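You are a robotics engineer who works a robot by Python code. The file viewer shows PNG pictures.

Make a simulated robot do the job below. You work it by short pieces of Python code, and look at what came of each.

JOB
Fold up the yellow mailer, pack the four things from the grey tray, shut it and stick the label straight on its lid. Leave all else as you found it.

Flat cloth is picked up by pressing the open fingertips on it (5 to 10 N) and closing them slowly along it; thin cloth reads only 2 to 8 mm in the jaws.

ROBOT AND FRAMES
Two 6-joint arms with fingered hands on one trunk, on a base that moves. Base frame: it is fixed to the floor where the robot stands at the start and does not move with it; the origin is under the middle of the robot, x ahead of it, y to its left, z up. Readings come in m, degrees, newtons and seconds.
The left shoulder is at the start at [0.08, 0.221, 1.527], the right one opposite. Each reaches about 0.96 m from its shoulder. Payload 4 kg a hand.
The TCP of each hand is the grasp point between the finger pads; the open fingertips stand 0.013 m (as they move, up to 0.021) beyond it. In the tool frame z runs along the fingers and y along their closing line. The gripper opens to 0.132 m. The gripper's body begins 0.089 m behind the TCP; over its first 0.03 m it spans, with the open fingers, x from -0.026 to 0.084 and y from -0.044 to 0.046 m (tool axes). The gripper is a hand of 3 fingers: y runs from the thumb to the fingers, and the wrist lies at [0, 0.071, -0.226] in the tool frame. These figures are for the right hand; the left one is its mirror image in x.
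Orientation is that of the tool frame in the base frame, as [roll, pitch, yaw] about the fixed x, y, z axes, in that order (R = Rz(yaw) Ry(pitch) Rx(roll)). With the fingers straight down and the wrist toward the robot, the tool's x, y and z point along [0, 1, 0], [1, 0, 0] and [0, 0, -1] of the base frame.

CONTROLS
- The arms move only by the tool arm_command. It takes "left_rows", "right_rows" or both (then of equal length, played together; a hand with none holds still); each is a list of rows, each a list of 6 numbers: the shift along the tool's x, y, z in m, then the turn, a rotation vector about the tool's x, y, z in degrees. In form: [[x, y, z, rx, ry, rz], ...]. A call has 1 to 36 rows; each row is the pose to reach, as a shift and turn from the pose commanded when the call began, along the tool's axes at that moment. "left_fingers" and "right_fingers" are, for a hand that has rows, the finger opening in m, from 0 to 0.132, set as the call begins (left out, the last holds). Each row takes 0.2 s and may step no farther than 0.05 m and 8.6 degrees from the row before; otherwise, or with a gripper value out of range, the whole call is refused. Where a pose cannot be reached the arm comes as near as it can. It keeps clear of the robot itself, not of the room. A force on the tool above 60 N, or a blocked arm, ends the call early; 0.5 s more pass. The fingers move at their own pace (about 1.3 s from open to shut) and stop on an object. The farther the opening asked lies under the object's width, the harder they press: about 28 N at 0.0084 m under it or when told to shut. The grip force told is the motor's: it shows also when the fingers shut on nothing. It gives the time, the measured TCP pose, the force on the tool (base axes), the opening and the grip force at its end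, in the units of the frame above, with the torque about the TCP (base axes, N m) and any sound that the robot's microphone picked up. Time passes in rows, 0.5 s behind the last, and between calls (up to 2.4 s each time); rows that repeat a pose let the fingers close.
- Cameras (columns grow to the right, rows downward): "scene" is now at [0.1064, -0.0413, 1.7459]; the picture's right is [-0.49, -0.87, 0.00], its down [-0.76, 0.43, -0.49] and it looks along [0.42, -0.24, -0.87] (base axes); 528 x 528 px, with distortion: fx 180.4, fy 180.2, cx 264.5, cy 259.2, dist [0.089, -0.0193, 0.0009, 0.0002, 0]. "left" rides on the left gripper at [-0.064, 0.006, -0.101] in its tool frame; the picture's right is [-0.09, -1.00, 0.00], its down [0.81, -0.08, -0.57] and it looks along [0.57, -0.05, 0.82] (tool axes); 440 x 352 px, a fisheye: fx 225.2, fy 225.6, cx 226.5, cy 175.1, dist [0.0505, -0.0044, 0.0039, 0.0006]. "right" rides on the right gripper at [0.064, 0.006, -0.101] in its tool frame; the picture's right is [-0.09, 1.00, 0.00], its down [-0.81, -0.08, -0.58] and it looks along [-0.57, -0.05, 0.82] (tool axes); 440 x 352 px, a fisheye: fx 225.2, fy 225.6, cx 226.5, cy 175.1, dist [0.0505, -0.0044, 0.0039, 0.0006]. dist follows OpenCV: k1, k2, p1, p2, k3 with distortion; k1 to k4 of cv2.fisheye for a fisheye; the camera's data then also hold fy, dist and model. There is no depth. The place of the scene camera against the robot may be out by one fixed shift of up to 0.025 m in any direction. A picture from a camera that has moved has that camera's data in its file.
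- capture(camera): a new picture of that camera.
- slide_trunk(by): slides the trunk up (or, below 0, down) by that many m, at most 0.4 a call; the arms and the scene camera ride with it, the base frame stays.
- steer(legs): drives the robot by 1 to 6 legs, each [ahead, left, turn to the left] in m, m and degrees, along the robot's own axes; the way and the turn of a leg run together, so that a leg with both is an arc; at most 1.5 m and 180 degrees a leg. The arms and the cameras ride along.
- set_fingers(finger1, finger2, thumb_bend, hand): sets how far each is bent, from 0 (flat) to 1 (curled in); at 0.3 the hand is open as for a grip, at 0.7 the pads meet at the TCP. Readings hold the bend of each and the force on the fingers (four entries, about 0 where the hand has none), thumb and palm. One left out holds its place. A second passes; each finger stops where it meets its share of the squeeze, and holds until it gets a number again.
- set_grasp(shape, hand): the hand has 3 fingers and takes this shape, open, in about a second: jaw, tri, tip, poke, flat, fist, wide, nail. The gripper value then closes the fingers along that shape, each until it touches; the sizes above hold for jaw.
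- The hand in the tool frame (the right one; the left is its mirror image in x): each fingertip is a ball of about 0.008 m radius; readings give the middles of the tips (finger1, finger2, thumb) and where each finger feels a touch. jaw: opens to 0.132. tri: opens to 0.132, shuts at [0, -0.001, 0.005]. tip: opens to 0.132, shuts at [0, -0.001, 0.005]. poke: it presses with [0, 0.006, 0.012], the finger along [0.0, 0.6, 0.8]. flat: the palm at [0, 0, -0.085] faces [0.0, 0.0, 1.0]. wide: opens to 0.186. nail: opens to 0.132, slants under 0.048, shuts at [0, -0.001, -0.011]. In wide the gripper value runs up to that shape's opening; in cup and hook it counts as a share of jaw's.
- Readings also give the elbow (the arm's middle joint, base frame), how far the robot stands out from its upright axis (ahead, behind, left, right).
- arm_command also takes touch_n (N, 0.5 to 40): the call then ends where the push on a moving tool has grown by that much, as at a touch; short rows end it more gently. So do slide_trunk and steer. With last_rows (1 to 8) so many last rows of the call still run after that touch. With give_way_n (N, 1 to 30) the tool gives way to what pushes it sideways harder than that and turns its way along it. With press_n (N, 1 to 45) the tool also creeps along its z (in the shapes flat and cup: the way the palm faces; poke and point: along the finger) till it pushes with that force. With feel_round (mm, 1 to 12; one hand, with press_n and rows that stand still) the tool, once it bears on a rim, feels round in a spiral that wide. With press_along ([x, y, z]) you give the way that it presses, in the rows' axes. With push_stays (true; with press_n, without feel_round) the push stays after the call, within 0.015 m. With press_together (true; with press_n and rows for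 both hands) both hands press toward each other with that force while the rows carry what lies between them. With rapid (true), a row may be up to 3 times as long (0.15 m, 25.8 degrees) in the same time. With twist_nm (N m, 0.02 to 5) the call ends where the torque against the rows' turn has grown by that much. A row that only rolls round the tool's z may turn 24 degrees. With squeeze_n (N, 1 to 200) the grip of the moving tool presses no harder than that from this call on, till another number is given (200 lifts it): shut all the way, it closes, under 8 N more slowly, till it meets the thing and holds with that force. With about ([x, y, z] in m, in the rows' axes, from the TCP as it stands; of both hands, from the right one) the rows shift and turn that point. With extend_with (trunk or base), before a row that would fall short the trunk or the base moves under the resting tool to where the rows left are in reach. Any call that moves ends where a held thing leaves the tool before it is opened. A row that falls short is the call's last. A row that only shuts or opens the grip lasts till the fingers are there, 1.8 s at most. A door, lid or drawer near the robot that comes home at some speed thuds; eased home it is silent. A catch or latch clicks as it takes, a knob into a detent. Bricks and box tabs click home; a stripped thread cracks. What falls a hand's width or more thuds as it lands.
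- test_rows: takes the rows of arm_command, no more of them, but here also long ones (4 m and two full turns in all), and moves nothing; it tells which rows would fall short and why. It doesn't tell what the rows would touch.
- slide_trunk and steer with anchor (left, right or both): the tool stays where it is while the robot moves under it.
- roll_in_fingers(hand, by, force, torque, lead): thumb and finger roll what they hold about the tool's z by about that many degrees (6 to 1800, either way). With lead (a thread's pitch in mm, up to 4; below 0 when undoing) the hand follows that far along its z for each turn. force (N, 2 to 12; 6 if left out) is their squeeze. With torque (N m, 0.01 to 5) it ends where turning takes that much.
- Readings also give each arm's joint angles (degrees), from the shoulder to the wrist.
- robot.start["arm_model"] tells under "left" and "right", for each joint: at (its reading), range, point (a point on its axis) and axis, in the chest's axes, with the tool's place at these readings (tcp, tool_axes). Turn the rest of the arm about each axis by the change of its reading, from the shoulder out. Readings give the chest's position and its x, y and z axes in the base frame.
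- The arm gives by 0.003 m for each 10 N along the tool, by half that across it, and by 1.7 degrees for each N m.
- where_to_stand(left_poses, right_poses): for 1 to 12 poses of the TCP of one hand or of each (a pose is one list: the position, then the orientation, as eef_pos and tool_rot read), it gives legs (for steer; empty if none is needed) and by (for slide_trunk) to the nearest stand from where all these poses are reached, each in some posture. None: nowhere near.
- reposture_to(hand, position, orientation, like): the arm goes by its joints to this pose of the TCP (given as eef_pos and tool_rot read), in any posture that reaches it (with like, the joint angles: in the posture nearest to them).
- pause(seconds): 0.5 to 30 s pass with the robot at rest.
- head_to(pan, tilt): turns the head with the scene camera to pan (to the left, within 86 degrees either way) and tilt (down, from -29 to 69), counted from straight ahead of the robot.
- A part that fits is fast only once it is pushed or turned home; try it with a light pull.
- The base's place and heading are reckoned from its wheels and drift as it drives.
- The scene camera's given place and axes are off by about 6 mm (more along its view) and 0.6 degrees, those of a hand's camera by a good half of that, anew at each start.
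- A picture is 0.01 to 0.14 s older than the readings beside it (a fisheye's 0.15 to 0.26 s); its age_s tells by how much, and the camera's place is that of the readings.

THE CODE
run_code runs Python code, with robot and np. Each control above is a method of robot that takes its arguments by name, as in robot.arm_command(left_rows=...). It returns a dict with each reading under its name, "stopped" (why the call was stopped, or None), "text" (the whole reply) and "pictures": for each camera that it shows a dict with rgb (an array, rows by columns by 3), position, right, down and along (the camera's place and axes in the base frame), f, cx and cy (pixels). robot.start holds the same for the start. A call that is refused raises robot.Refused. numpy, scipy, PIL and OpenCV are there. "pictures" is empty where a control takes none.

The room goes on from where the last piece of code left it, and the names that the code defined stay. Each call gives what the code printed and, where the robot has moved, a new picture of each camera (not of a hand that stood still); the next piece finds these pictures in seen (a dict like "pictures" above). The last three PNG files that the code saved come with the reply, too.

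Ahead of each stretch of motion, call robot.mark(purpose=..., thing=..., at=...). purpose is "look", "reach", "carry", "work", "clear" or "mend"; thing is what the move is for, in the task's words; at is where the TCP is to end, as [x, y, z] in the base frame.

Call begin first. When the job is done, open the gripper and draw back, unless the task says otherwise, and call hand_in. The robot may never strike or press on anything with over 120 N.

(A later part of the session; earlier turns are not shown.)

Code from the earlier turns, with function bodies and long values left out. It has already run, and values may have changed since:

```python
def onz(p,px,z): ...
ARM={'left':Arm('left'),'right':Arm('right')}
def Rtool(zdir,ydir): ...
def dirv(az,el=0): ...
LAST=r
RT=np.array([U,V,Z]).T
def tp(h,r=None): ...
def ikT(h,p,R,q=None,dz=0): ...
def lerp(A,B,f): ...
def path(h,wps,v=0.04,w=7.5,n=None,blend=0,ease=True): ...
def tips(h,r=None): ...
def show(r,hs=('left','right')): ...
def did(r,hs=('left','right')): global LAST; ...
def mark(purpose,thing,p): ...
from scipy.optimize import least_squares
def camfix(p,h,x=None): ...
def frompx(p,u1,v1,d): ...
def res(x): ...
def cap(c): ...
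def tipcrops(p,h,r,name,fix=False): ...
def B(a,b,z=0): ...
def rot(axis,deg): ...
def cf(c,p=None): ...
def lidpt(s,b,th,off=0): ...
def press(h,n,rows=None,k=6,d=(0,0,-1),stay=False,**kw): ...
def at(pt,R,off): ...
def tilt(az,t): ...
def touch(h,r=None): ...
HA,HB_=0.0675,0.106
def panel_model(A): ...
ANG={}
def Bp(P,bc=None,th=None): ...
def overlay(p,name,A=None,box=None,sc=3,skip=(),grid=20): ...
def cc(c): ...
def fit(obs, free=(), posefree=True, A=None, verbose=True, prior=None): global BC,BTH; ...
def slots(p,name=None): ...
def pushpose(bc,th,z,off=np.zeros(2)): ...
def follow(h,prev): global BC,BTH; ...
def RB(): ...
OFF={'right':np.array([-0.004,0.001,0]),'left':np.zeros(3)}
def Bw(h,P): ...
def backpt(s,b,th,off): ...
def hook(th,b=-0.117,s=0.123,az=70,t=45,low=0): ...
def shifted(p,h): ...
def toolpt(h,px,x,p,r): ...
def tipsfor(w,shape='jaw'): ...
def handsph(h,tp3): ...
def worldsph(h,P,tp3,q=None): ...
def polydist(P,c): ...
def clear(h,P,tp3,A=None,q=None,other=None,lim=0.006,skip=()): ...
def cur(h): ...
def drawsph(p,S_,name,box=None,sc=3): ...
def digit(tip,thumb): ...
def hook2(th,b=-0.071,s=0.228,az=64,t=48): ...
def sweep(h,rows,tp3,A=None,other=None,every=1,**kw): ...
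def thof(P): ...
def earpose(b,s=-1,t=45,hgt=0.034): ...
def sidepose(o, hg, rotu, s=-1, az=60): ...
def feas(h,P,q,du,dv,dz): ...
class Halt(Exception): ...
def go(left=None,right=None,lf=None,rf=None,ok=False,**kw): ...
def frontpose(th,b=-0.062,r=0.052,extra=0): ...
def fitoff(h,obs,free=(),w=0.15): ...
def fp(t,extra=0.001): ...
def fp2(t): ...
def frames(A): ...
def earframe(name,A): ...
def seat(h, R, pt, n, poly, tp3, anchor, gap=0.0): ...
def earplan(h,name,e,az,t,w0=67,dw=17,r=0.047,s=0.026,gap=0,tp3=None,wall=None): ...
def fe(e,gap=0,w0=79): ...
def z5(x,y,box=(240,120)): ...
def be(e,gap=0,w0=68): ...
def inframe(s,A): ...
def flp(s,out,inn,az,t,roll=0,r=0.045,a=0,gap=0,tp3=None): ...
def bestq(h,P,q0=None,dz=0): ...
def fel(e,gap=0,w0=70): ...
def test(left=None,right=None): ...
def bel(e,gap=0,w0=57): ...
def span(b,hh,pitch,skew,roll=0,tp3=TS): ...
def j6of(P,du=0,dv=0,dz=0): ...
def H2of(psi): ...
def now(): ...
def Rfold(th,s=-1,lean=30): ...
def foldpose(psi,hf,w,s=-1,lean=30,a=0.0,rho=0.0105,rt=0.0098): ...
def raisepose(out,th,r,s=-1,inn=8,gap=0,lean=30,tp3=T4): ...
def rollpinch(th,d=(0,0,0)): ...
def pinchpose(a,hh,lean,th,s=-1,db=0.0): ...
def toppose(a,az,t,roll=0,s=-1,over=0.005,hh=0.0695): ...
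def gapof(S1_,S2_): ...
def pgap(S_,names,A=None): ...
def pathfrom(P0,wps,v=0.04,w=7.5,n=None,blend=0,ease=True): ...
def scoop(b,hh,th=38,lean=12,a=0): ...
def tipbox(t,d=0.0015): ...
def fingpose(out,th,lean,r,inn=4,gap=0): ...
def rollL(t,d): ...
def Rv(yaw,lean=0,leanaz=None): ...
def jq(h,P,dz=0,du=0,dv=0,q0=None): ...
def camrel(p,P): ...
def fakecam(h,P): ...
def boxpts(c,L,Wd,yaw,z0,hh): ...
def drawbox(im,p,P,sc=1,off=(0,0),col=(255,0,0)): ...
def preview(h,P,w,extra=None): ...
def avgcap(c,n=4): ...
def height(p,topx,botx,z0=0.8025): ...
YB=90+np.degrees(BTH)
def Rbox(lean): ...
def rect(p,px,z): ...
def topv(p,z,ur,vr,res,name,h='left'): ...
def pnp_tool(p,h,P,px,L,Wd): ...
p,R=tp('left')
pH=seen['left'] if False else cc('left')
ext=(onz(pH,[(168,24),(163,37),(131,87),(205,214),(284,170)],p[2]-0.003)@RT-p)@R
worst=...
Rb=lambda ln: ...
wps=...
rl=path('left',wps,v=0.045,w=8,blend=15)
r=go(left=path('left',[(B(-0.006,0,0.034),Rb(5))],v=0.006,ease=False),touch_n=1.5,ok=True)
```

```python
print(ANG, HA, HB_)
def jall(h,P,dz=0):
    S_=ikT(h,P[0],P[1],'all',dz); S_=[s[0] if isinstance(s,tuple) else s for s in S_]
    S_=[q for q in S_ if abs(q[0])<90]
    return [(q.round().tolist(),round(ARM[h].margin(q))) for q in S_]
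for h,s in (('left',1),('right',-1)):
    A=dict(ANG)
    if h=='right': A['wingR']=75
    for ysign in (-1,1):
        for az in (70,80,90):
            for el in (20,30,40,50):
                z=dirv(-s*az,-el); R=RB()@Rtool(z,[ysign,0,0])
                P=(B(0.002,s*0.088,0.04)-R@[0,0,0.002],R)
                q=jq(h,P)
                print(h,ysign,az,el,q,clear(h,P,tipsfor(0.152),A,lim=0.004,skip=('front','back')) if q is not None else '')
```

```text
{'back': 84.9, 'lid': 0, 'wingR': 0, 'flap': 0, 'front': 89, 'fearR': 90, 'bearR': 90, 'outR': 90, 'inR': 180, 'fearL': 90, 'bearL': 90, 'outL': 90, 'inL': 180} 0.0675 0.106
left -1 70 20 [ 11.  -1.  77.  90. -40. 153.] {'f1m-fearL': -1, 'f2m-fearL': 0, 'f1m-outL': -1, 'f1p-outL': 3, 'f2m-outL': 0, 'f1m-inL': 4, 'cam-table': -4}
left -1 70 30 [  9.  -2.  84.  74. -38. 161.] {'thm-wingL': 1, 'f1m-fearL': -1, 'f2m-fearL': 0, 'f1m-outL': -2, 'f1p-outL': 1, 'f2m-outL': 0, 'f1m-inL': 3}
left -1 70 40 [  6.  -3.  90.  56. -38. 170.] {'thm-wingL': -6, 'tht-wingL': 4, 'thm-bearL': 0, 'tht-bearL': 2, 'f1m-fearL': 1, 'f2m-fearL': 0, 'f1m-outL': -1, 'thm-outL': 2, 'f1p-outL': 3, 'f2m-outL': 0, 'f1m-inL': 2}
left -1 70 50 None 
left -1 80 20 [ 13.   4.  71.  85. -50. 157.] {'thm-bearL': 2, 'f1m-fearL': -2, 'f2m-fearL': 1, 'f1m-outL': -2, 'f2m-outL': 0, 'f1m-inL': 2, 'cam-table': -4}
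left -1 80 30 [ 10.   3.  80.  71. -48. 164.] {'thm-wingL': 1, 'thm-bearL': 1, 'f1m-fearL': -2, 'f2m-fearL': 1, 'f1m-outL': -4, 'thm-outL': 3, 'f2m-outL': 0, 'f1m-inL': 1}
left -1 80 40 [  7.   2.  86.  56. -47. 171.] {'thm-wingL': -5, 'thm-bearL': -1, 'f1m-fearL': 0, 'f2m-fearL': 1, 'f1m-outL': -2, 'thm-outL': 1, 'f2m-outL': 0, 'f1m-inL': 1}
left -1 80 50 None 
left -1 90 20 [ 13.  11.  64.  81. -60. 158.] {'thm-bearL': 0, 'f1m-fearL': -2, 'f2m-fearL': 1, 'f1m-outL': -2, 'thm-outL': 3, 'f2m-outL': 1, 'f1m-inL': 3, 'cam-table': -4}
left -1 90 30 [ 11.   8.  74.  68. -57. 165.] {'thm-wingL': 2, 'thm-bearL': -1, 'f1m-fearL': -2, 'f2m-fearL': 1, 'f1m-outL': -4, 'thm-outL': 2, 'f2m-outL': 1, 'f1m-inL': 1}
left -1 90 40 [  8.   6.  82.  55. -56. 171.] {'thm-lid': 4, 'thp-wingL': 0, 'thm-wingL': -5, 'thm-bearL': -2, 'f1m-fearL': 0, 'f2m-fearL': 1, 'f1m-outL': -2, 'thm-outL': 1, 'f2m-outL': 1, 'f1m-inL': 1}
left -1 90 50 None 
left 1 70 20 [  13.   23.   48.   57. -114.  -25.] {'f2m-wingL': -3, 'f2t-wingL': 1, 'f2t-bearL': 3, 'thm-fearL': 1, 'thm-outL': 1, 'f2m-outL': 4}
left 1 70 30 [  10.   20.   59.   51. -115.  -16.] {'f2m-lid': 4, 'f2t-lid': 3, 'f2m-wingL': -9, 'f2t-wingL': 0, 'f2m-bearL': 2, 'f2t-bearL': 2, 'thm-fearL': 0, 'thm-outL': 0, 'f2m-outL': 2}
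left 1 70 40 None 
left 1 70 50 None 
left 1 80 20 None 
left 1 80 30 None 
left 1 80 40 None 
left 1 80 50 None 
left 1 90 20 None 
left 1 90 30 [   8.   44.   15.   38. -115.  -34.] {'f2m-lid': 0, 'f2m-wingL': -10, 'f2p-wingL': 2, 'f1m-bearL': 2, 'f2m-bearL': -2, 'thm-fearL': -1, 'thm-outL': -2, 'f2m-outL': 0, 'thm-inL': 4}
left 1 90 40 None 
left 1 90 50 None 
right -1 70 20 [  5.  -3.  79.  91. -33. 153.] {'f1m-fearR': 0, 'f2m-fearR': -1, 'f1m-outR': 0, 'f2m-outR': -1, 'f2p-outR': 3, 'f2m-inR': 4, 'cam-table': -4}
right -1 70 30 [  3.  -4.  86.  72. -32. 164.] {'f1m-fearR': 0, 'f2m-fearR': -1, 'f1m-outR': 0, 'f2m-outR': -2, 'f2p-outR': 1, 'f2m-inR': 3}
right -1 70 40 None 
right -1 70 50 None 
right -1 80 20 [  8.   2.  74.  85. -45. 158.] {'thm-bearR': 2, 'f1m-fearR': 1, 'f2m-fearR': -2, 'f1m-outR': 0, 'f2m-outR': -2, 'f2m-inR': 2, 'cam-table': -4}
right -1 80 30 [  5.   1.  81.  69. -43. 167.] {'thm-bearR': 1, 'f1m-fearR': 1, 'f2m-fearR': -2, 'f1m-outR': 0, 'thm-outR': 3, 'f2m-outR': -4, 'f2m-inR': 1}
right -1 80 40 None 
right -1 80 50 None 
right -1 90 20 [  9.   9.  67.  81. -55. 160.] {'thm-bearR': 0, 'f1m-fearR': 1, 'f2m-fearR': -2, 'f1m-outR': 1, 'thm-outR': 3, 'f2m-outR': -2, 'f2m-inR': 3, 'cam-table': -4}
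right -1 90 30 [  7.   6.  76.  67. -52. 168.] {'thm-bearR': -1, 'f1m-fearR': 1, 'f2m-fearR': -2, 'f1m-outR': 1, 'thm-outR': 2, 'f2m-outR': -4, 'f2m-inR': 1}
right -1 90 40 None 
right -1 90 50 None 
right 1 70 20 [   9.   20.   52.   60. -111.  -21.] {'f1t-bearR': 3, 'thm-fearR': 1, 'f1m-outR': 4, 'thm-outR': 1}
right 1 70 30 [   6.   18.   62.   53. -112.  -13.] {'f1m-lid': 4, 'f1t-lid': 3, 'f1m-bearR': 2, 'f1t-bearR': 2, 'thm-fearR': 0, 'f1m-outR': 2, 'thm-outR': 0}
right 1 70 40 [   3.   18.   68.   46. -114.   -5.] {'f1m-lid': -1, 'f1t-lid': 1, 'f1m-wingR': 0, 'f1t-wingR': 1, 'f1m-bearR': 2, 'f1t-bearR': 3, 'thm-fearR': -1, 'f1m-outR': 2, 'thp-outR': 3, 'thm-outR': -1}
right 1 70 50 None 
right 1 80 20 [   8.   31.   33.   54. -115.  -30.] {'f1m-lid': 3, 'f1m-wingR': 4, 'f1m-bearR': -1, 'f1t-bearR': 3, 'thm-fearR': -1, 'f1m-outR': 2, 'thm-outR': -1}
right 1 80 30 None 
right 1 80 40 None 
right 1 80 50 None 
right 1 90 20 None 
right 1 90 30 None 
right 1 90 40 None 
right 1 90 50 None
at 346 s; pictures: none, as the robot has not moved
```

```python
def lidframe(A=None):
    A=ANG if A is None else A
    be=np.radians(A['back']); la=np.radians(A['back']+A.get('lid',0))
    H=np.array([HA+0.0635*np.cos(be),0,-0.00125+0.0635*np.sin(be)])
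    es=np.array([np.cos(la),0,np.sin(la)]); ef=np.array([-np.sin(la),0,np.cos(la)]); eb=np.array([0,1.,0])
    return Bp(H)[0],RB()@es,RB()@ef,RB()@eb
def Rlid(s,az,t,roll,A=None):
    # tilt family in the lid's frame; s=+1 left hand, -1 right hand; roll>0 puts the fingers toward the back
    H,es,ef,eb=lidframe(A); M=np.array([-ef,eb,es]).T
    return M@tilt(-s*az,t)@rot([0,0,1],s*roll)
def mindist(h,P,tp3,panel,A,names=None):
    n,c,r=worldsph(h,P,tp3); d=polydist(Bp(panel_model(A)[panel])+OFF[h],c)-r-0.00125
    idx=[i for i in range(len(n)) if names is None or n[i][:2] in names]
    i=min(idx,key=lambda i:d[i]); return d[i],n[i]
def wingpose(s,psi,az,t,roll,w,sp=0.078,d=0.040,gap=0.0,A=None):
    h='left' if s>0 else 'right'; A=dict(ANG if A is None else A); k='wingL' if s>0 else 'wingR'; A[k]=psi
    H,es,ef,eb=lidframe(A); R=Rlid(s,az,t,roll,A); tp3=tipsfor(w); ps=np.radians(psi)
    wv=s*np.cos(ps)*eb+np.sin(ps)*ef; nv=s*np.sin(ps)*eb-np.cos(ps)*ef
    f=tp3[:2]@R.T; e=f@nv; wt=np.exp(-(e-e.min())/0.004); wt/=wt.sum(); anchor=wt@f
    C=H+s*0.096*eb+sp*es+d*wv+OFF[h]
    p=C-anchor; p=p+nv*(0.00925+gap-((p+f-C)@nv).min())
    return (p,R),A
for s,h in ((-1,'right'),):
    for az in (75,85):
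        for t in (38,46):
            for psi,roll in ((0,24),(0,30),(35,4),(90,0),(140,0),(140,-10)):
                P,A=wingpose(s,psi,az,t,roll,0.072)
                H,es,ef,eb=lidframe(A); th=P[0]+P[1]@tipsfor(0.072)[2]-H
                print(az,t,psi,roll,'y',P[1][:,1].round(2),'thumb s,f,b',np.round([th@es,th@ef,th@eb],3),jq(h,P),clear(h,P,tipsfor(0.072),A,lim=0.008))
```

```text
75 38 0 24 y [ 0.12 -0.81 -0.58] thumb s,f,b [ 0.132 -0.002 -0.064] [  6.  30.  67.  77. -99.  86.] {'thm-lid': 0, 'tht-lid': -4, 'thp-flap': -2, 'thm-flap': -10, 'tht-flap': -6, 'f2m-wingR': 0, 'f2t-wingR': 1}
75 38 0 30 y [ 0.23 -0.8  -0.56] thumb s,f,b [ 0.13   0.007 -0.064] [   6.   31.   67.   77. -103.   81.] {'thm-lid': 0, 'tht-lid': -3, 'thp-flap': 7, 'thm-flap': -3, 'tht-flap': -4, 'f2m-wingR': 0, 'f2t-wingR': 1}
75 38 35 4 y [-0.22 -0.77 -0.6 ] thumb s,f,b [ 0.134 -0.008 -0.068] [  6.  25.  77.  76. -87. 105.] {'thm-lid': 5, 'tht-lid': 2, 'thp-flap': -1, 'thm-flap': -6, 'tht-flap': 0, 'f2m-wingR': 2, 'f2t-wingR': 1}
75 38 90 0 y [-0.29 -0.75 -0.6 ] thumb s,f,b [ 0.134  0.014 -0.041] [  3.  19.  85.  74. -83. 112.] {'thm-lid': 8, 'tht-lid': 5, 'thm-flap': 4, 'tht-flap': 4, 'f1t-wingR': 8, 'f2m-wingR': 6, 'f2t-wingR': 1}
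75 38 140 0 y [-0.29 -0.75 -0.6 ] thumb s,f,b [ 0.134  0.026 -0.001] [ -1.  17.  88.  73. -79. 114.] {'f1m-wingR': 5, 'f1t-wingR': 1}
75 38 140 -10 y [-0.45 -0.69 -0.57] thumb s,f,b [ 0.134  0.01  -0.005] [ -2.  17.  89.  69. -73. 123.] {'thm-lid': 5, 'tht-lid': 2, 'thp-flap': 2, 'thm-flap': -1, 'tht-flap': 0, 'f1m-wingR': 5, 'f1t-wingR': 1}
75 46 0 24 y [ 0.14 -0.72 -0.67] thumb s,f,b [ 0.141 -0.    -0.072] [  8.  29.  65.  84. -99.  82.] {'thm-lid': 8, 'tht-lid': 4, 'thm-flap': -10, 'tht-flap': -8, 'f2m-wingR': -1, 'f2t-wingR': 1}
75 46 0 30 y [ 0.24 -0.72 -0.65] thumb s,f,b [ 0.138  0.009 -0.072] [   8.   30.   65.   84. -103.   77.] {'tht-lid': 4, 'thm-flap': -1, 'tht-flap': -1, 'f2m-wingR': 0, 'f2t-wingR': 1}
75 46 35 4 y [-0.2  -0.68 -0.7 ] thumb s,f,b [ 0.143 -0.006 -0.076] [  9.  23.  74.  84. -87. 100.] {'thm-flap': -7, 'tht-flap': -2, 'f2m-wingR': 3, 'f2t-wingR': 1}
75 46 90 0 y [-0.27 -0.66 -0.7 ] thumb s,f,b [ 0.143  0.017 -0.049] [  6.  18.  83.  83. -82. 107.] {'thm-flap': 6, 'tht-flap': 6, 'f1t-wingR': 8, 'f2m-wingR': 6, 'f2t-wingR': 1}
75 46 140 0 y [-0.27 -0.66 -0.7 ] thumb s,f,b [ 0.143  0.028 -0.01 ] [  1.  16.  86.  82. -78. 108.] {'f1m-wingR': 5, 'f1t-wingR': 1}
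75 46 140 -10 y [-0.43 -0.6  -0.67] thumb s,f,b [ 0.143  0.013 -0.014] [  1.  15.  87.  79. -72. 117.] {'thp-flap': 8, 'thm-flap': 2, 'tht-flap': 2, 'f1m-wingR': 5, 'f1t-wingR': 1}
85 38 0 24 y [ 0.26 -0.76 -0.59] thumb s,f,b [ 0.132  0.01  -0.067] [   6.   36.   58.   78. -107.   80.] {'thm-lid': 3, 'tht-lid': 1, 'thp-flap': 6, 'thm-flap': 0, 'tht-flap': 0, 'f2m-wingR': 1, 'f2t-wingR': 1}
85 38 0 30 y [ 0.36 -0.74 -0.57] thumb s,f,b [ 0.13   0.019 -0.068] [   5.   36.   57.   77. -111.   75.] {'f2m-wingR': 1, 'f2t-wingR': 1}
85 38 35 4 y [-0.08 -0.79 -0.61] thumb s,f,b [ 0.134  0.004 -0.065] [  6.  29.  68.  78. -96.  99.] {'thm-lid': 2, 'tht-lid': -2, 'thp-flap': -1, 'thm-flap': -7, 'tht-flap': -7, 'f2m-wingR': 3, 'f2t-wingR': 1}
85 38 90 0 y [-0.15 -0.78 -0.61] thumb s,f,b [ 0.134  0.031 -0.037] [  3.  23.  79.  78. -92. 107.] {'f1m-wingR': 8, 'f1t-wingR': 3, 'f2m-wingR': 6, 'f2t-wingR': 1}
85 38 140 0 y [-0.15 -0.78 -0.61] thumb s,f,b [ 0.134  0.039 -0.001] [ -0.  22.  81.  77. -88. 109.] {'f1m-wingR': 4, 'f1t-wingR': 1}
85 38 140 -10 y [-0.32 -0.75 -0.58] thumb s,f,b [ 0.134  0.023 -0.002] [ -1.  21.  82.  74. -82. 117.] {'f1m-wingR': 4, 'f1t-wingR': 1}
85 46 0 24 y [ 0.26 -0.68 -0.69] thumb s,f,b [ 0.141  0.011 -0.075] [   8.   36.   54.   84. -108.   76.] {'tht-lid': 7, 'thm-flap': 0, 'tht-flap': 0, 'f2m-wingR': 1, 'f2t-wingR': 1}
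85 46 0 30 y [ 0.36 -0.66 -0.66] thumb s,f,b [ 0.138  0.02  -0.076] [   8.   36.   53.   83. -112.   71.] {'f2m-wingR': 1, 'f2t-wingR': 1}
85 46 35 4 y [-0.08 -0.69 -0.72] thumb s,f,b [ 0.143  0.004 -0.073] [  8.  29.  65.  86. -96.  96.] {'tht-lid': 7, 'thm-flap': -7, 'tht-flap': -6, 'f2m-wingR': 3, 'f2t-wingR': 1}
85 46 90 0 y [-0.15 -0.69 -0.71] thumb s,f,b [ 0.143  0.032 -0.045] [  6.  22.  76.  86. -91. 103.] {'f1t-wingR': 3, 'f2m-wingR': 6, 'f2t-wingR': 1}
85 46 140 0 y [-0.15 -0.69 -0.71] thumb s,f,b [ 0.143  0.039 -0.01 ] [  2.  21.  79.  85. -88. 105.] {'f1m-wingR': 4, 'f1t-wingR': 1}
85 46 140 -10 y [-0.32 -0.65 -0.68] thumb s,f,b [ 0.143  0.023 -0.011] [  2.  20.  80.  83. -81. 113.] {'f1m-wingR': 5, 'f1t-wingR': 1}
at 346 s; pictures: none, as the robot has not moved
```

```python
def flapgeo(A):
    H,es,ef,eb=lidframe(A); ph=np.radians(A['flap']); K=H+0.1275*es
    return K,np.cos(ph)*es+np.sin(ph)*ef,np.sin(ph)*es-np.cos(ph)*ef   # crease, direction, outer normal
def hookplan(h,w,phis,x0,A0,bt=0.03,pmin=0.032,pmax=0.046,supp_until=45,verbose=True):
    s=1 if h=='left' else -1; tp3=tipsfor(w); nm,c0,r0=handsph(h,tp3); nm=np.array(nm); out=[]; xp=np.array(x0,float)
    for ph in phis:
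        A=dict(A0,flap=ph); H,es,ef,eb=lidframe(A); K,dv,nv=flapgeo(A); M={k:Bp(v)+OFF[h] for k,v in panel_model(A).items() if k in('lid','flap','wingL','wingR','front','outL','outR')}
        K=K+OFF[h]; H=H+OFF[h]
        def mk(x):
            R=Rlid(s,x[0],x[1],x[2],A); return (K+x[3]*1e-3*dv+(0.0087+0.00125)*nv+x[4]*1e-3*eb-R@tp3[2],R)
        def f(x):
            p,R=mk(x); c=p+c0@R.T; F=p+tp3[:2]@R.T-H; i=np.argmin(F@ef); g=(F[i]@ef-0.00925)*1e3; res=[]
            res.append(2*g if ph<=supp_until else 2*min(g,0)+0.02*g)
            res.append(0.5*max(0,0.108-F[i]@es)*1e3 if ph<=supp_until else 0)
            res+=[max(0,pmin*1e3-x[3]),max(0,x[3]-pmax*1e3),0.02*(x[4]-bt*1e3)]
            for k,Pn in M.items():
                d=(polydist(Pn,c)-r0-0.00125)*1e3; lim=np.where(np.isin(nm,['palm','wrist','cam']),10,0 if k in('lid','flap') else 6)
                res.append(np.maximum(0,lim-d).max()*1.5)
            res+=list(0.04*(x[:3]-xp[:3]))+[0.05*(x[3]-xp[3]),0.1*(x[4]-xp[4])]
            return np.array(res)
        o=least_squares(f,xp,diff_step=None,x_scale=1.0); xp=o.x; P=mk(xp); out.append((P,A,xp.copy()))
        if verbose:
            F=P[0]+tp3[:2]@P[1].T-H
            print(ph,xp.round(1),'fing s,f,b',np.round([F@es,F@ef,F@eb],3).T.tolist(),'cost %.1f'%o.cost,jq(h,P),clear(h,P,tp3,A,lim=0.004))
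    return out
A0=dict(ANG,wingL=75,wingR=75)
for x0 in ([35,55,0,42,20],[55,65,-20,42,30]):
    for w in (0.04,0.05):
        print('---',x0,w); hp=hookplan('left',w,[0,15,30,45,60,80,100],x0,A0,bt=x0[4]*1e-3)
```

```text
--- [35, 55, 0, 42, 20] 0.04
0 [46.9 44.7 -1.1 45.4 20. ] fing s,f,b [[0.132, 0.027, 0.04], [0.132, 0.009, 0.057]] cost 1.5 [ -2.  10. 103.  59. -54. 131.] {'f2m-lid': 3, 'f2t-lid': 0, 'thm-flap': -1, 'f2m-flap': 2, 'tht-flap': 2, 'f2t-flap': -1}
15 [51.3 52.3  3.5 39.9 20. ] fing s,f,b [[0.122, 0.029, 0.042], [0.124, 0.01, 0.056]] cost 1.2 [  1.   8.  99.  77. -57. 113.] {'f2m-lid': 2, 'f2t-lid': -1, 'thm-flap': 1, 'f2m-flap': 3, 'tht-flap': 2, 'f2t-flap': 0}
30 [55.6 55.1  9.7 37.9 19.9] fing s,f,b [[0.117, 0.031, 0.046], [0.12, 0.01, 0.057]] cost 1.2 [  4.  10.  94.  86. -66. 101.] {'f2m-lid': 1, 'f2t-lid': -1, 'thm-flap': 2, 'f2m-flap': 3, 'tht-flap': 2, 'f2t-flap': 2}
45 [57.5 49.3 20.2 36.7 18.2] fing s,f,b [[0.116, 0.032, 0.054], [0.122, 0.01, 0.061]] cost 1.3 [  4.  14.  93.  82. -77.  98.] {'f2m-lid': 1, 'f2t-lid': -1, 'thm-flap': 3, 'f2m-flap': 0, 'tht-flap': 2, 'f2t-flap': 0}
60 [57.4 47.6 21.4 37.1 18. ] fing s,f,b [[0.112, 0.04, 0.055], [0.118, 0.018, 0.062]] cost 0.0 [  4.  13.  94.  80. -78.  98.] {'tht-flap': 2}
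80 [55.8 42.2 23.3 37.3 17.4] fing s,f,b [[0.105, 0.049, 0.058], [0.111, 0.027, 0.065]] cost 0.1 [  2.  12.  97.  74. -80. 102.] {'f2m-flap': 1, 'tht-flap': 2}
100 [50.1 39.5 20.7 37.1 16.8] fing s,f,b [[0.093, 0.059, 0.056], [0.099, 0.038, 0.066]] cost 0.2 [  0.   9. 101.  67. -73. 108.] {'f2m-flap': 0, 'tht-flap': 2}
--- [35, 55, 0, 42, 20] 0.05
0 [51.1 38.9  3.3 46.  20. ] fing s,f,b [[0.13, 0.029, 0.055], [0.131, 0.01, 0.07]] cost 1.6 [ -1.  14. 100.  60. -65. 128.] {'f2m-lid': 3, 'f2t-lid': 0, 'thm-flap': -1, 'f2m-flap': 2, 'tht-flap': 2, 'f2t-flap': -1}
15 [55.5 45.4  7.4 41.9 20. ] fing s,f,b [[0.121, 0.031, 0.057], [0.124, 0.01, 0.069]] cost 1.2 [  2.  13.  97.  73. -68. 114.] {'f2m-lid': 1, 'f2t-lid': -1, 'thm-flap': 1, 'f2m-flap': 2, 'tht-flap': 2, 'f2t-flap': 0}
30 [58.7 49.4 14.7 44.4 16.9] fing s,f,b [[0.119, 0.032, 0.057], [0.123, 0.01, 0.065]] cost 1.2 [  4.  14.  93.  81. -75. 103.] {'f2m-lid': 1, 'f2t-lid': -1, 'thm-flap': 2, 'f2m-flap': 1, 'tht-flap': 2, 'f2t-flap': 0}
45 [59.9 51.5 23.9 46.  11.7] fing s,f,b [[0.115, 0.032, 0.055], [0.122, 0.01, 0.061]] cost 1.4 [  4.  15.  91.  85. -81.  92.] {'f2m-lid': 0, 'f2t-lid': -1, 'thm-flap': 3, 'f2m-flap': 0, 'tht-flap': 2, 'f2t-flap': 0}
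60 [59.3 48.6 25.6 46.  11.6] fing s,f,b [[0.109, 0.041, 0.058], [0.117, 0.019, 0.063]] cost 0.0 [  4.  14.  93.  82. -82.  94.] {'tht-flap': 2}
80 [56.4 42.5 27.5 46.  10.3] fing s,f,b [[0.101, 0.053, 0.061], [0.108, 0.031, 0.066]] cost 0.2 [  3.  12.  97.  75. -83.  98.] {'f2m-flap': 3, 'tht-flap': 2}
100 [51.  36.4 27.  44.9  8.5] fing s,f,b [[0.09, 0.063, 0.061], [0.096, 0.041, 0.068]] cost 0.3 [ -0.  11. 101.  66. -79. 105.] {'f2m-flap': 0, 'tht-flap': 2}
--- [55, 65, -20, 42, 30] 0.04
0 [ 64.   59.9 -19.9  46.   30. ] fing s,f,b [[0.13, 0.028, 0.038], [0.123, 0.01, 0.052]] cost 1.2 [  4.  11.  92.  87. -55. 123.] {'f2m-lid': 2, 'f2t-lid': -1, 'thm-flap': 0, 'f2m-flap': 3, 'tht-flap': 2, 'f2t-flap': 0}
15 [63.8 58.6 -6.  45.2 28.6] fing s,f,b [[0.126, 0.031, 0.046], [0.124, 0.01, 0.058]] cost 1.3 [  5.  12.  90.  91. -64. 110.] {'f2m-lid': 1, 'f2t-lid': -1, 'thm-flap': 1, 'f2m-flap': 2, 'tht-flap': 2, 'f2t-flap': 0}
30 [59.7 54.7  9.  41.6 22.5] fing s,f,b [[0.12, 0.031, 0.049], [0.123, 0.01, 0.059]] cost 1.6 [  5.  12.  92.  87. -70. 101.] {'f2m-lid': 1, 'f2t-lid': -1, 'thm-flap': 2, 'f2m-flap': 1, 'tht-flap': 2, 'f2t-flap': 0}
45 [60.  48.4 18.7 36.9 17.9] fing s,f,b [[0.117, 0.032, 0.054], [0.122, 0.01, 0.061]] cost 1.4 [  4.  15.  92.  82. -79.  99.] {'f2m-lid': 0, 'f2t-lid': -1, 'thm-flap': 4, 'f2m-flap': 0, 'tht-flap': 2, 'f2t-flap': 0}
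60 [59.9 46.4 19.9 37.3 18.2] fing s,f,b [[0.112, 0.04, 0.056], [0.118, 0.018, 0.063]] cost 0.0 [  4.  14.  93.  80. -80. 100.] {'tht-flap': 2}
80 [57.9 41.2 21.2 37.6 17.8] fing s,f,b [[0.105, 0.05, 0.059], [0.111, 0.028, 0.065]] cost 0.1 [  3.  13.  96.  74. -81. 103.] {'f2m-flap': 1, 'tht-flap': 2}
100 [52.2 38.6 18.3 36.9 17.2] fing s,f,b [[0.094, 0.06, 0.056], [0.099, 0.039, 0.066]] cost 0.2 [  1.  10. 101.  67. -74. 110.] {'f2m-flap': 0, 'tht-flap': 2}
--- [55, 65, -20, 42, 30] 0.05
0 [ 65.4  50.9 -12.   46.   26.7] fing s,f,b [[0.124, 0.03, 0.051], [0.12, 0.01, 0.064]] cost 1.5 [  4.  14.  92.  79. -64. 123.] {'f2m-lid': 1, 'f2t-lid': -1, 'thm-flap': 0, 'f2m-flap': 3, 'tht-flap': 2, 'f2t-flap': 2}
15 [65.6 48.7 -0.3 46.  21.6] fing s,f,b [[0.124, 0.032, 0.056], [0.123, 0.01, 0.066]] cost 1.4 [  5.  16.  91.  81. -72. 114.] {'f2m-lid': 1, 'f2t-lid': -1, 'thm-flap': 2, 'f2m-flap': 1, 'tht-flap': 2, 'f2t-flap': 0}
30 [65.4 47.4 10.3 44.7 16.2] fing s,f,b [[0.12, 0.032, 0.058], [0.124, 0.01, 0.065]] cost 1.4 [  4.  17.  90.  82. -79. 105.] {'f2m-lid': 0, 'f2t-lid': -1, 'thm-flap': 3, 'f2m-flap': 0, 'tht-flap': 2, 'f2t-flap': 0}
45 [64.3 49.  20.8 45.3 10.9] fing s,f,b [[0.115, 0.032, 0.055], [0.122, 0.01, 0.06]] cost 1.4 [  4.  17.  88.  84. -84.  95.] {'f2m-lid': 0, 'f2t-lid': -1, 'thm-flap': 3, 'f2m-flap': 0, 'tht-flap': 2, 'f2t-flap': 0}
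60 [63.7 46.6 22.3 46.  11.3] fing s,f,b [[0.11, 0.042, 0.058], [0.117, 0.019, 0.062]] cost 0.1 [  4.  16.  91.  82. -85.  96.] {'f2m-flap': 3, 'tht-flap': 2}
80 [61.  40.4 23.3 46.  10.2] fing s,f,b [[0.101, 0.054, 0.061], [0.108, 0.031, 0.066]] cost 0.2 [  3.  14.  95.  75. -85. 101.] {'f2m-flap': 3, 'tht-flap': 2}
100 [55.5 34.  22.1 45.1  9.2] fing s,f,b [[0.091, 0.065, 0.062], [0.096, 0.043, 0.069]] cost 0.4 [  0.  12.  99.  65. -82. 109.] {'f2m-flap': 0, 'tht-flap': 2}
at 346 s; pictures: none, as the robot has not moved
```

```python
def holdpose(s,a,az,t,w,up_=0.0,roll=0,b=0.1035):
    h='left' if s>0 else 'right'; R=RB()@tilt(-s*az,t)@rot([0,0,1],s*roll)
    return at(Bw(h,[a,s*b,0.0685+0.0087+up_]),R,tipsfor(w)[2])
wL=0.094
for az,t in ((90,26),(80,28),(70,28)):
    P=holdpose(1,0.0,az,t,wL); print(az,t,P[0].round(3),jq('left',P),clear('left',P,tipsfor(wL),lim=0.025))
def wingkey(s,psi,az,t,w,tgap,**kw):
    h='left' if s>0 else 'right'
    def g(roll):
        P,A=wingpose(s,psi,az,t,roll,w,**kw); return min(mindist(h,P,tipsfor(w),k,A,('th',))[0] for k in('lid','flap'))-tgap
    rs=np.arange(45,-30,-0.5); r=next(r for r in rs if g(r)<=0)
    return wingpose(s,psi,az,t,r,w,**kw)+(r,)
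wR=0.072
for psi,tg in ((0,0.006),(0,0.0),(15,0),(30,0.0),(45,0.002),(60,0.006),(90,0.012),(120,0.014),(142,0.014)):
    P,A,r=wingkey(-1,psi,84,42,wR,tg); print(psi,r,P[0].round(3),jq('right',P),clear('right',P,tipsfor(wR),A,lim=0.012))
```

```text
90 26 [0.698 0.31  0.858] [  13.   19.   72.   65. -103.   85.] {'thm-bearL': 25, 'tht-bearL': 21, 'tht-fearL': 23, 'thm-outL': 9, 'tht-outL': 4, 'thm-inL': 9, 'tht-inL': 4, 'f1t-table': 22, 'f2t-table': 22}
80 28 [0.689 0.309 0.857] [ 15.  12.  79.  68. -95.  90.] {'thm-bearL': 25, 'tht-bearL': 21, 'tht-fearL': 23, 'thm-outL': 9, 'tht-outL': 4, 'thm-inL': 9, 'tht-inL': 4, 'f1m-table': 22, 'f1t-table': 19, 'f2m-table': 22, 'f2t-table': 19}
70 28 [0.68  0.307 0.857] [ 15.   6.  87.  68. -87.  95.] {'thm-bearL': 25, 'tht-bearL': 21, 'tht-fearL': 23, 'thm-outL': 9, 'tht-outL': 4, 'thm-inL': 9, 'tht-inL': 4, 'f1m-table': 22, 'f1t-table': 19, 'f2m-table': 22, 'f2t-table': 19}
0 28.5 [0.773 0.047 0.975] [   7.   35.   57.   80. -109.   75.] {'thm-lid': 10, 'tht-lid': 7, 'thm-flap': 6, 'tht-flap': 6, 'f2m-wingR': 1, 'f2t-wingR': 1}
0 24.5 [0.776 0.047 0.975] [   7.   35.   57.   81. -107.   78.] {'thm-lid': 7, 'tht-lid': 3, 'thp-flap': 11, 'thm-flap': 0, 'tht-flap': 0, 'f2m-wingR': 1, 'f2t-wingR': 1}
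15 17.5 [0.771 0.046 0.976] [   7.   33.   62.   82. -103.   86.] {'thm-lid': 8, 'tht-lid': 4, 'thp-flap': 11, 'thm-flap': -1, 'tht-flap': -1, 'f2m-wingR': 2, 'f2t-wingR': 1}
30 11.0 [0.765 0.047 0.976] [  7.  30.  66.  83. -99.  92.] {'thm-lid': 9, 'tht-lid': 5, 'thp-flap': 10, 'thm-flap': 0, 'tht-flap': 0, 'f2m-wingR': 3, 'f2t-wingR': 1}
45 6.0 [0.76  0.051 0.977] [  7.  28.  70.  82. -96.  98.] {'thm-lid': 10, 'tht-lid': 7, 'thp-flap': 9, 'thm-flap': 2, 'tht-flap': 2, 'f2m-wingR': 4, 'f2t-wingR': 1}
60 3.0 [0.753 0.057 0.977] [  7.  26.  73.  82. -94. 101.] {'tht-lid': 10, 'thp-flap': 10, 'thm-flap': 6, 'tht-flap': 6, 'f2m-wingR': 5, 'f2t-wingR': 1}
90 -3.5 [0.743 0.075 0.977] [  5.  22.  78.  81. -89. 108.] {'thm-flap': 12, 'f1m-wingR': 9, 'f1t-wingR': 5, 'f2m-wingR': 6, 'f2t-wingR': 1}
120 -10.5 [0.736 0.098 0.979] [  2.  19.  83.  78. -82. 116.] {'f1m-wingR': 6, 'f1t-wingR': 1, 'f2t-wingR': 8}
142 -7.5 [0.739 0.114 0.979] [  0.  20.  81.  79. -82. 114.] {'f1m-wingR': 4, 'f1t-wingR': 1}
at 346 s; pictures: none, as the robot has not moved
```

```python
pr=avgcap('right'); pl=avgcap('left')
overlay(pr,'o1.png',box=(30,0,330,200),sc=4,skip=('slotL1','slotL-1','slotR1','slotR-1','bearL','bearR','fearL','fearR'))
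overlay(pl,'o2.png',sc=2.6,skip=('slotL1','slotL-1','slotR1','slotR-1','bearL','bearR','fearL','fearR'))
```

```text
at 346 s; pictures: o1.png, o2.png
```

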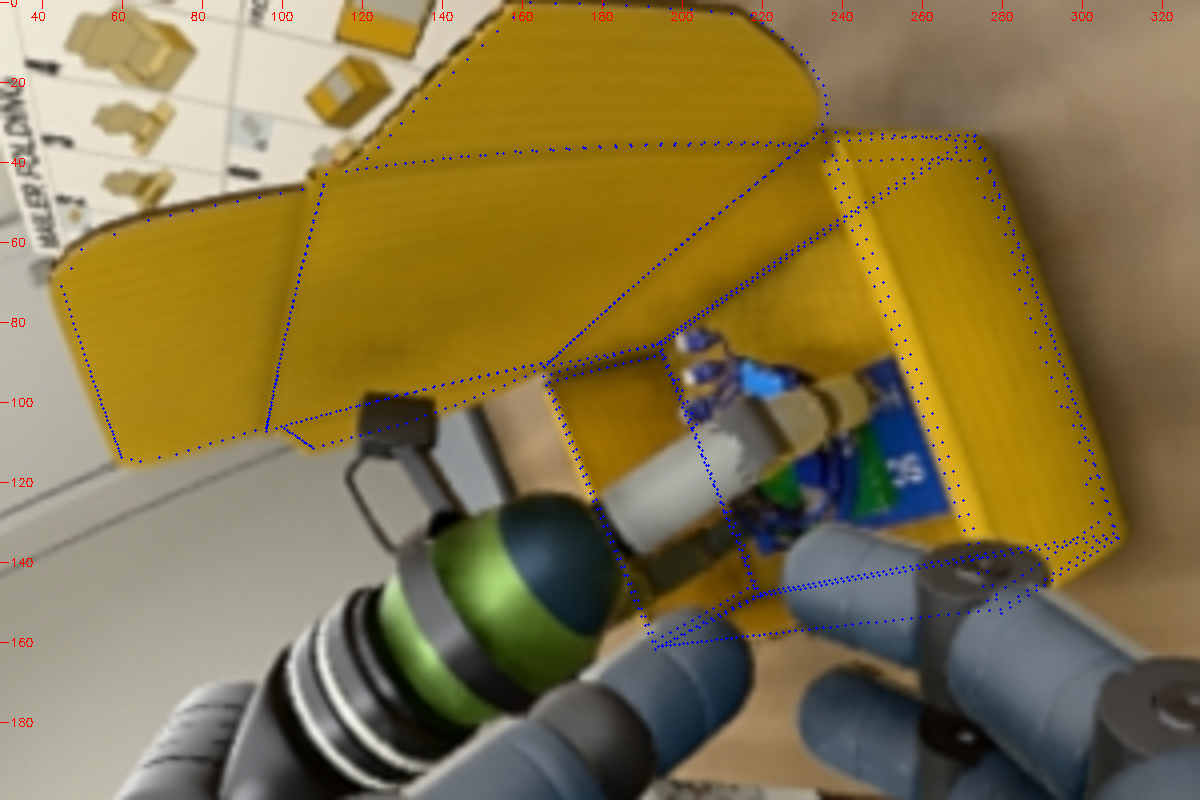

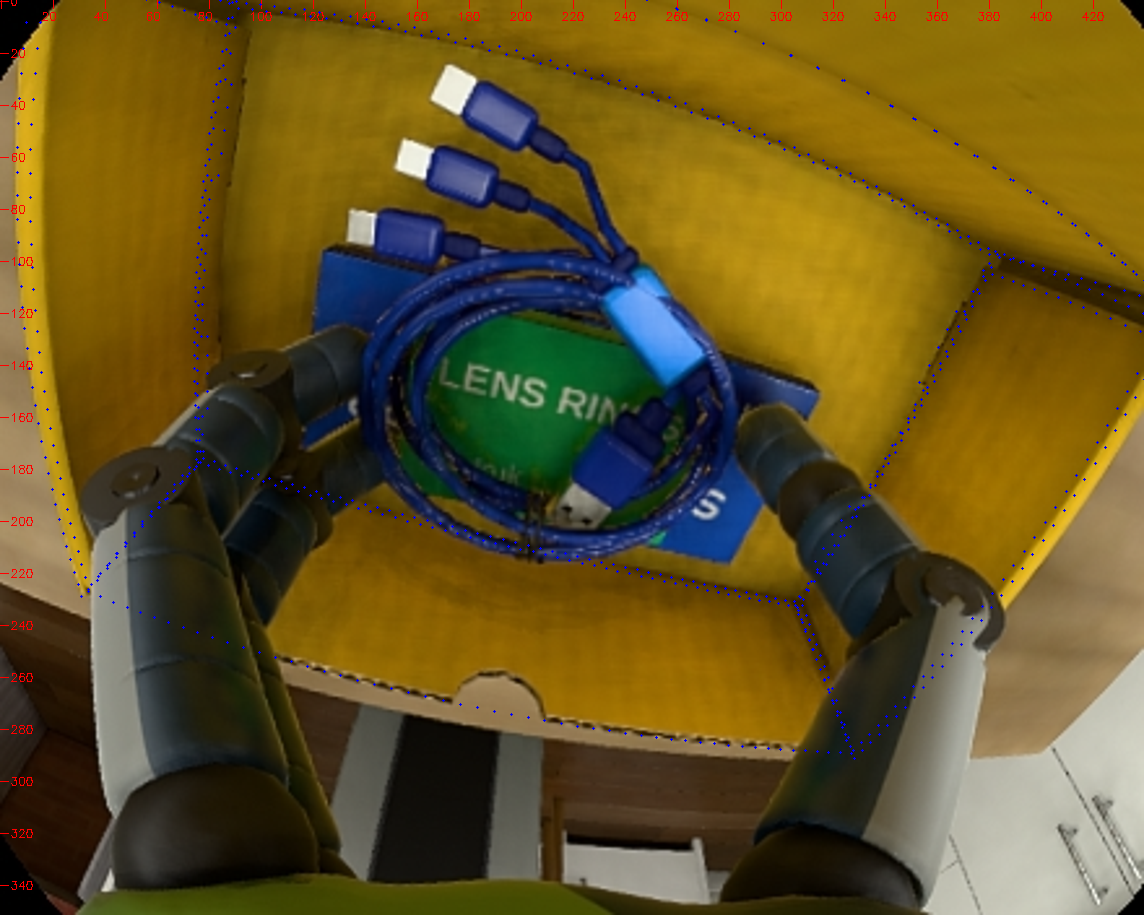

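```python
OFF['left']=np.array([0,0,0.0015]); OFF['right']=np.array([0,0,0.0015])
p,R=tp('left')
HL=holdpose(1,0.0,80,28,wL,up_=0.008)
wl=[(B(-0.012,0,0.075),Rb(8)),(B(-0.020,0.02,0.106),Rb(9)),(B(-0.020,0.10,0.104),RB()@tilt(-76,14)),(HL[0]+[-0.003,0,0.022],HL[1]),HL]
H,es,ef,eb=lidframe()
K0,_,r0=wingkey(-1,0,84,42,wR,0.008,gap=0.007); print(r0)
wr=[(K0[0]+0.052*es+0.05*ef,lerp(tp('right'),K0,0.75)[1]),(K0[0]+0.055*es+0.003*ef,K0[1]),(K0[0]+0.03*es,K0[1]),K0]
rl=[(p+[0,0,0.001],R)]+path('left',wl,v=0.03,w=7,blend=10)
rr=path('right',wr,n=len(rl),blend=6)
print(len(rl))
Ql=sweep('left',rl,tipsfor(wL),lim=0.008,skip=('base',))
Qr=sweep('right',rr,tipsfor(wR),lim=0.006,other=[worldsph('left',P,tipsfor(wL),q) for P,q in zip(rl,Ql)])
test(left=rl,right=rr)
```

```text
34.5
10
left rows 10 err 0.0000 margin 18 jump 8 q end [ 15.  12.  81.  68. -96.  91.]
right rows 10 err 0.0000 margin 1 jump 12 q end [   6.   37.   54.   79. -113.   69.]
every row is in reach
left fingertips at the last pose, as now bent (base frame): [[0.774, 0.096, 0.838], [0.75, 0.099, 0.84], [0.746, 0.018, 0.884]]
right fingertips at the last pose, as now bent (base frame): [[0.76, -0.222, 0.969], [0.737, -0.221, 0.961], [0.745, -0.206, 0.979]]
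at 346 s; pictures: scene
```

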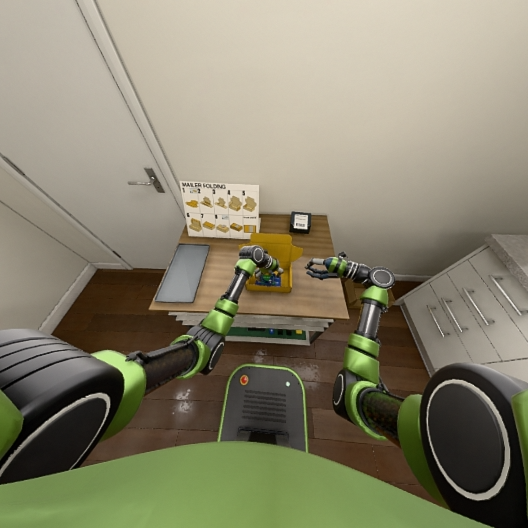

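```python
best=None
for az,t in ((84,42),(80,42),(78,46),(76,50)):
    K0,_,r0=wingkey(-1,0,az,t,wR,0.006,gap=0.006)
    print(az,t,r0,jq('right',K0),jq('right',(K0[0]+0.055*es,K0[1])),clear('right',K0,tipsfor(wR),lim=0.012))
AZW,TW=79,44
K0,_,r0=wingkey(-1,0,AZW,TW,wR,0.006,gap=0.006)
wr=[(K0[0]+0.052*es+0.05*ef,lerp(tp('right'),K0,0.7)[1]),(K0[0]+0.055*es+0.003*ef,K0[1]),(K0[0]+0.03*es,K0[1]),K0]
rl=[(p+[0,0,0.001],R)]+path('left',wl,n=12,blend=10)
rr=path('right',wr,n=len(rl),blend=6)
Ql=sweep('left',rl,tipsfor(wL),lim=0.008,skip=('base',))
Qr=sweep('right',rr,tipsfor(wR),lim=0.005,other=[worldsph('left',P,tipsfor(wL),q) for P,q in zip(rl,Ql)])
```

```text
84 42 32.5 [   6.   37.   54.   79. -112.   71.] [   6.   38.   62.   83. -113.   80.] {'thm-lid': 9, 'tht-lid': 7, 'thm-flap': 6, 'tht-flap': 6, 'f2m-wingR': 7, 'f2t-wingR': 7}
80 42 35.5 [   7.   35.   59.   79. -110.   71.] [   6.   36.   66.   82. -111.   80.] {'thm-lid': 8, 'tht-lid': 6, 'thm-flap': 6, 'tht-flap': 5, 'f2m-wingR': 7, 'f2t-wingR': 7}
78 46 36.5 [   8.   33.   59.   82. -109.   69.] [   8.   34.   67.   85. -110.   78.] {'thm-lid': 10, 'tht-lid': 7, 'thm-flap': 6, 'tht-flap': 5, 'f2m-wingR': 7, 'f2t-wingR': 7}
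76 50 37.5 [   9.   32.   60.   85. -108.   67.] [   9.   33.   68.   88. -108.   76.] {'tht-lid': 9, 'thm-flap': 7, 'tht-flap': 6, 'f2m-wingR': 7, 'f2t-wingR': 7}
left rows 13 err 0.0000 margin 18 jump 6 q end [ 15.  12.  81.  68. -96.  91.]
right rows 13 err 0.0000 margin 5 jump 7 q end [   7.   34.   59.   81. -109.   70.]
at 346 s; pictures: none, as the robot has not moved
```

```python
mark('reach','right wing of the lid (left thumb to the side wall)',K0[0])
r=go(left=rl,right=rr,lf=wL,rf=wR,squeeze_n=200)
print(r['left_fingertips'],r['right_fingertips']); print(HL[0].round(4),K0[0].round(4))
```

```text
t 350.1 stopped: None
  > left joints allow a turn about the tool's z of: [30.0, -70.0]
  > right joints allow a turn about the tool's z of: [90.0, -10.0]
  left p [0.6896 0.31   0.8649] z [ 0.07 -0.47 -0.88] y [-0.12  0.87 -0.47] F [ 0.3  0.1 -0.2] w 0.0926 ff [0.0, 0.1, 0.0, 0.0, 0.0, 0.0] q [ 15.  12.  82.  68. -96.  91.]
     tips [[0.6954, 0.357, 0.8349], [0.6706, 0.3538, 0.8349], [0.697, 0.2586, 0.8874]]
  right p [0.7745 0.0472 0.9765] z [ 0.1   0.68 -0.73] y [ 0.39 -0.7  -0.6 ] F [ 0.1  0.3 -0.4] w 0.0718 ff [0.0, 0.0, 0.0, 0.1, 0.0, 0.0] q [   7.   33.   60.   81. -110.   71.]
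     tips [[0.8025, 0.0221, 0.9507], [0.7813, 0.018, 0.9419], [0.7578, 0.0821, 1.0004]]
[[-0.0123, 0.0545, 0.0049], [0.0127, 0.0547, 0.0048], [-0.0002, -0.0564, 0.0046]] [[0.0115, 0.0439, 0.0044], [-0.0118, 0.0439, 0.006], [0.0004, -0.0452, 0.0046]]
[0.689  0.3091 0.866 ] [0.7752 0.0457 0.976 ]
at 350 s; pictures: scene, right, left
```

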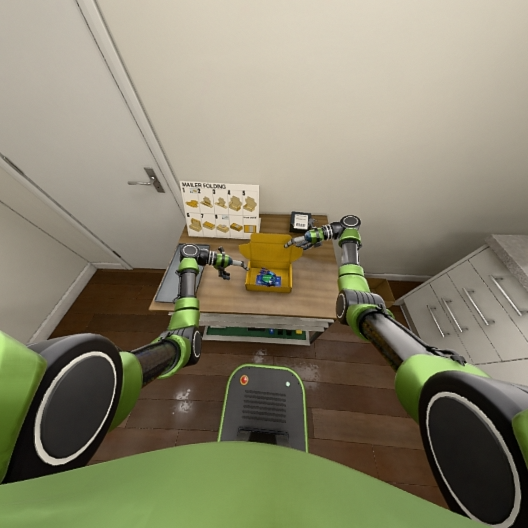

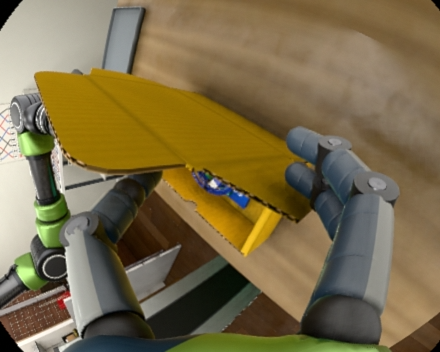

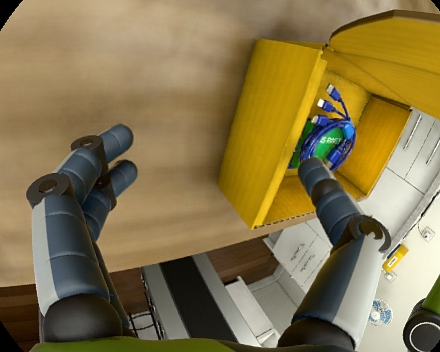

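```python
SK=('slotL1','slotL-1','slotR1','slotR-1','bearL','bearR','fearL','fearR')
pr=avgcap('right'); pl=avgcap('left')
overlay(shifted(pr,'right'),'o1.png',sc=2.6,skip=SK)
overlay(shifted(pl,'left'),'o2.png',sc=2.6,skip=SK)
def toB(p,h=None): return RB().T@(np.array(p)-B(0,0,0)-(OFF[h] if h else 0))
print([toB(t,'left').round(4).tolist() for t in tips('left')])
print(clear('right',tp('right'),np.array(LAST['right_fingertips']),lim=0.015))
```

```text
[[-0.0044, 0.202, 0.0314], [-0.029, 0.1978, 0.0314], [0.0011, 0.1037, 0.0839]]
{'thm-lid': 10, 'tht-lid': 7, 'thm-flap': 7, 'tht-flap': 6, 'f2m-wingR': 6, 'f2t-wingR': 7}
at 350 s; pictures: o1.png, o2.png
```

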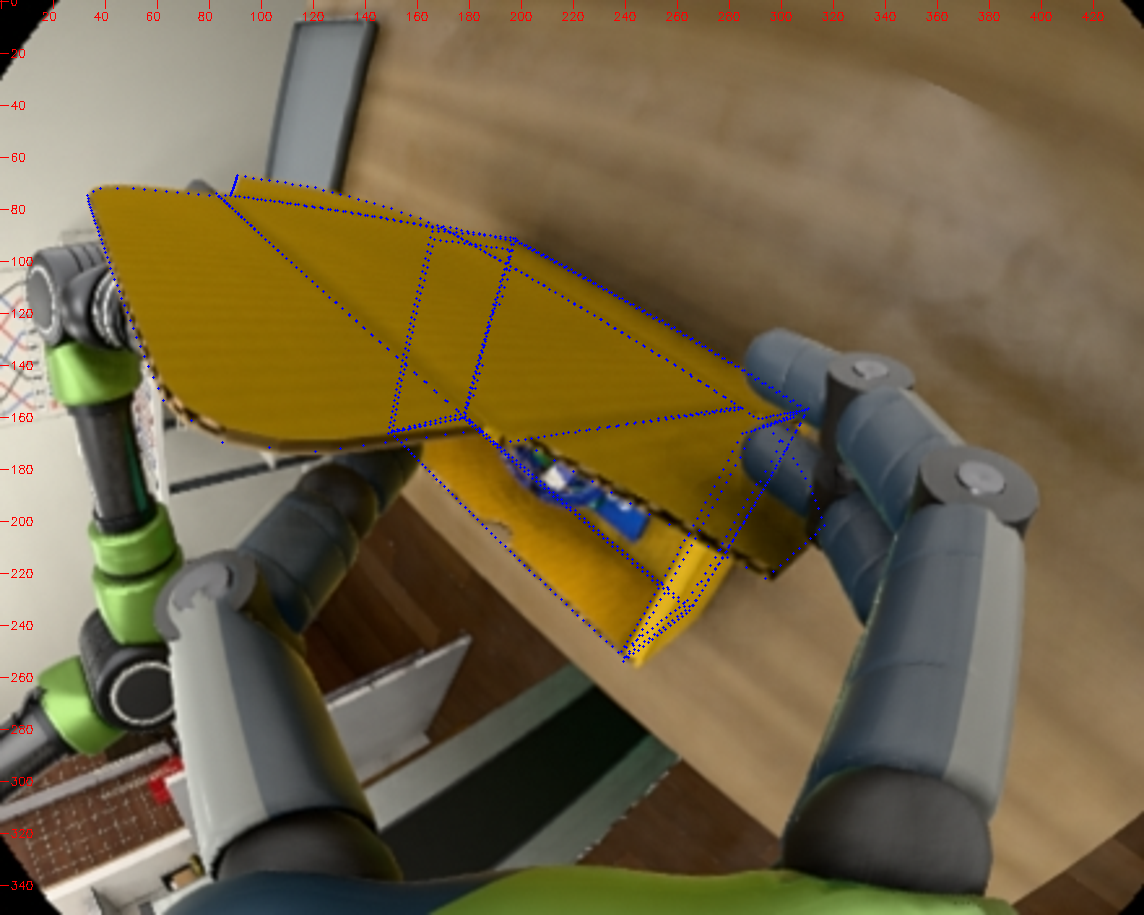

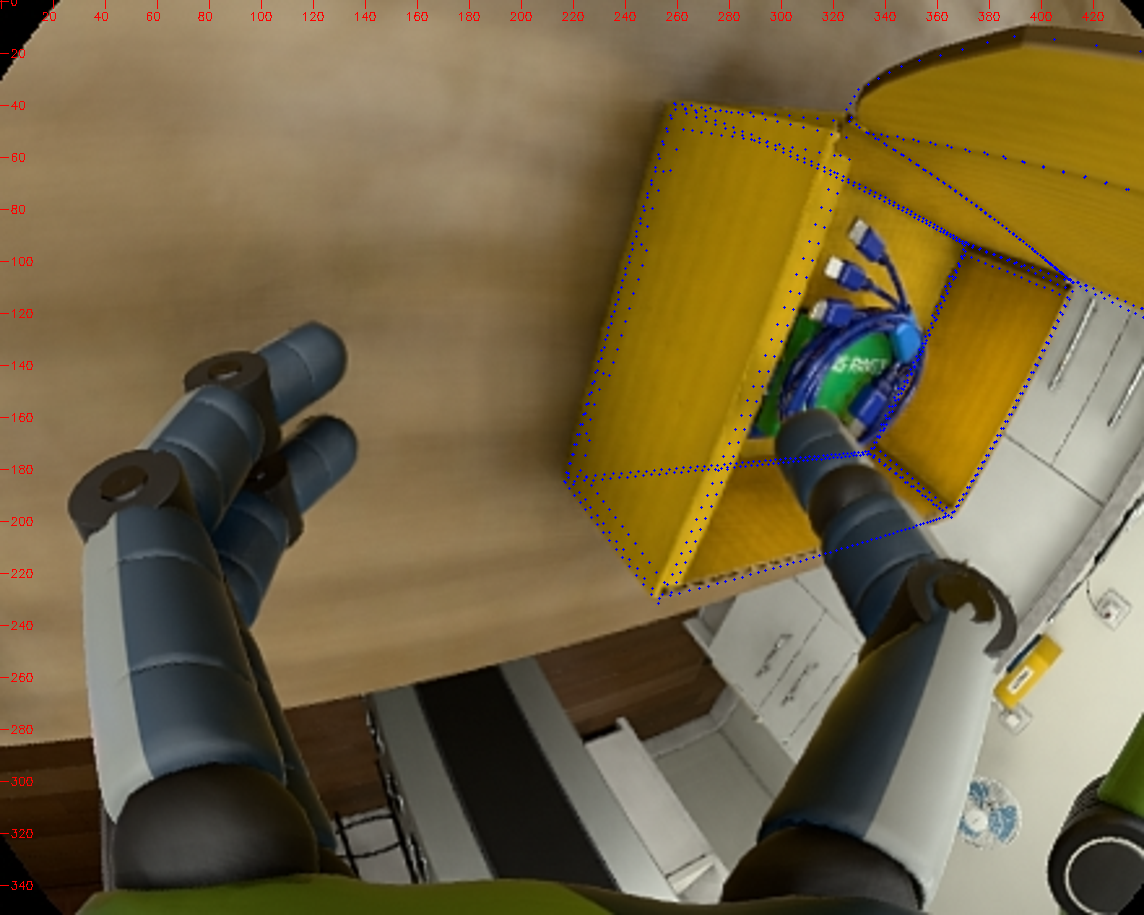

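```python
mark('work','yellow mailer (hold it down)',tp('left')[0]-[0,0,0.009])
r=press('left',24,k=7,stay=True)
print(touch('left'),[toB(t,'left').round(4).tolist() for t in tips('left')])
```

```text
t 352.2 stopped: None
  > left joints allow a turn about the tool's z of: [40.0, -80.0]
  left p [0.6914 0.3109 0.8446] z [ 0.08 -0.5  -0.86] y [-0.11  0.86 -0.5 ] F [-2.6  3.7 19.8] w 0.0952 ff [0.1, 0.0, 0.0, 0.0, 19.9, 0.1] q [ 16.  13.  75.  70. -95.  86.]
     tips [[0.6979, 0.3567, 0.813], [0.6731, 0.3536, 0.8127], [0.6989, 0.2571, 0.8724]]
[None, None, ([0.6987, 0.2558, 0.8666], [0.0, -0.0591, 0.009])] [[-0.0018, 0.2018, 0.0095], [-0.0265, 0.1977, 0.0092], [0.0031, 0.1022, 0.0689]]
at 352 s; pictures: scene, left
```

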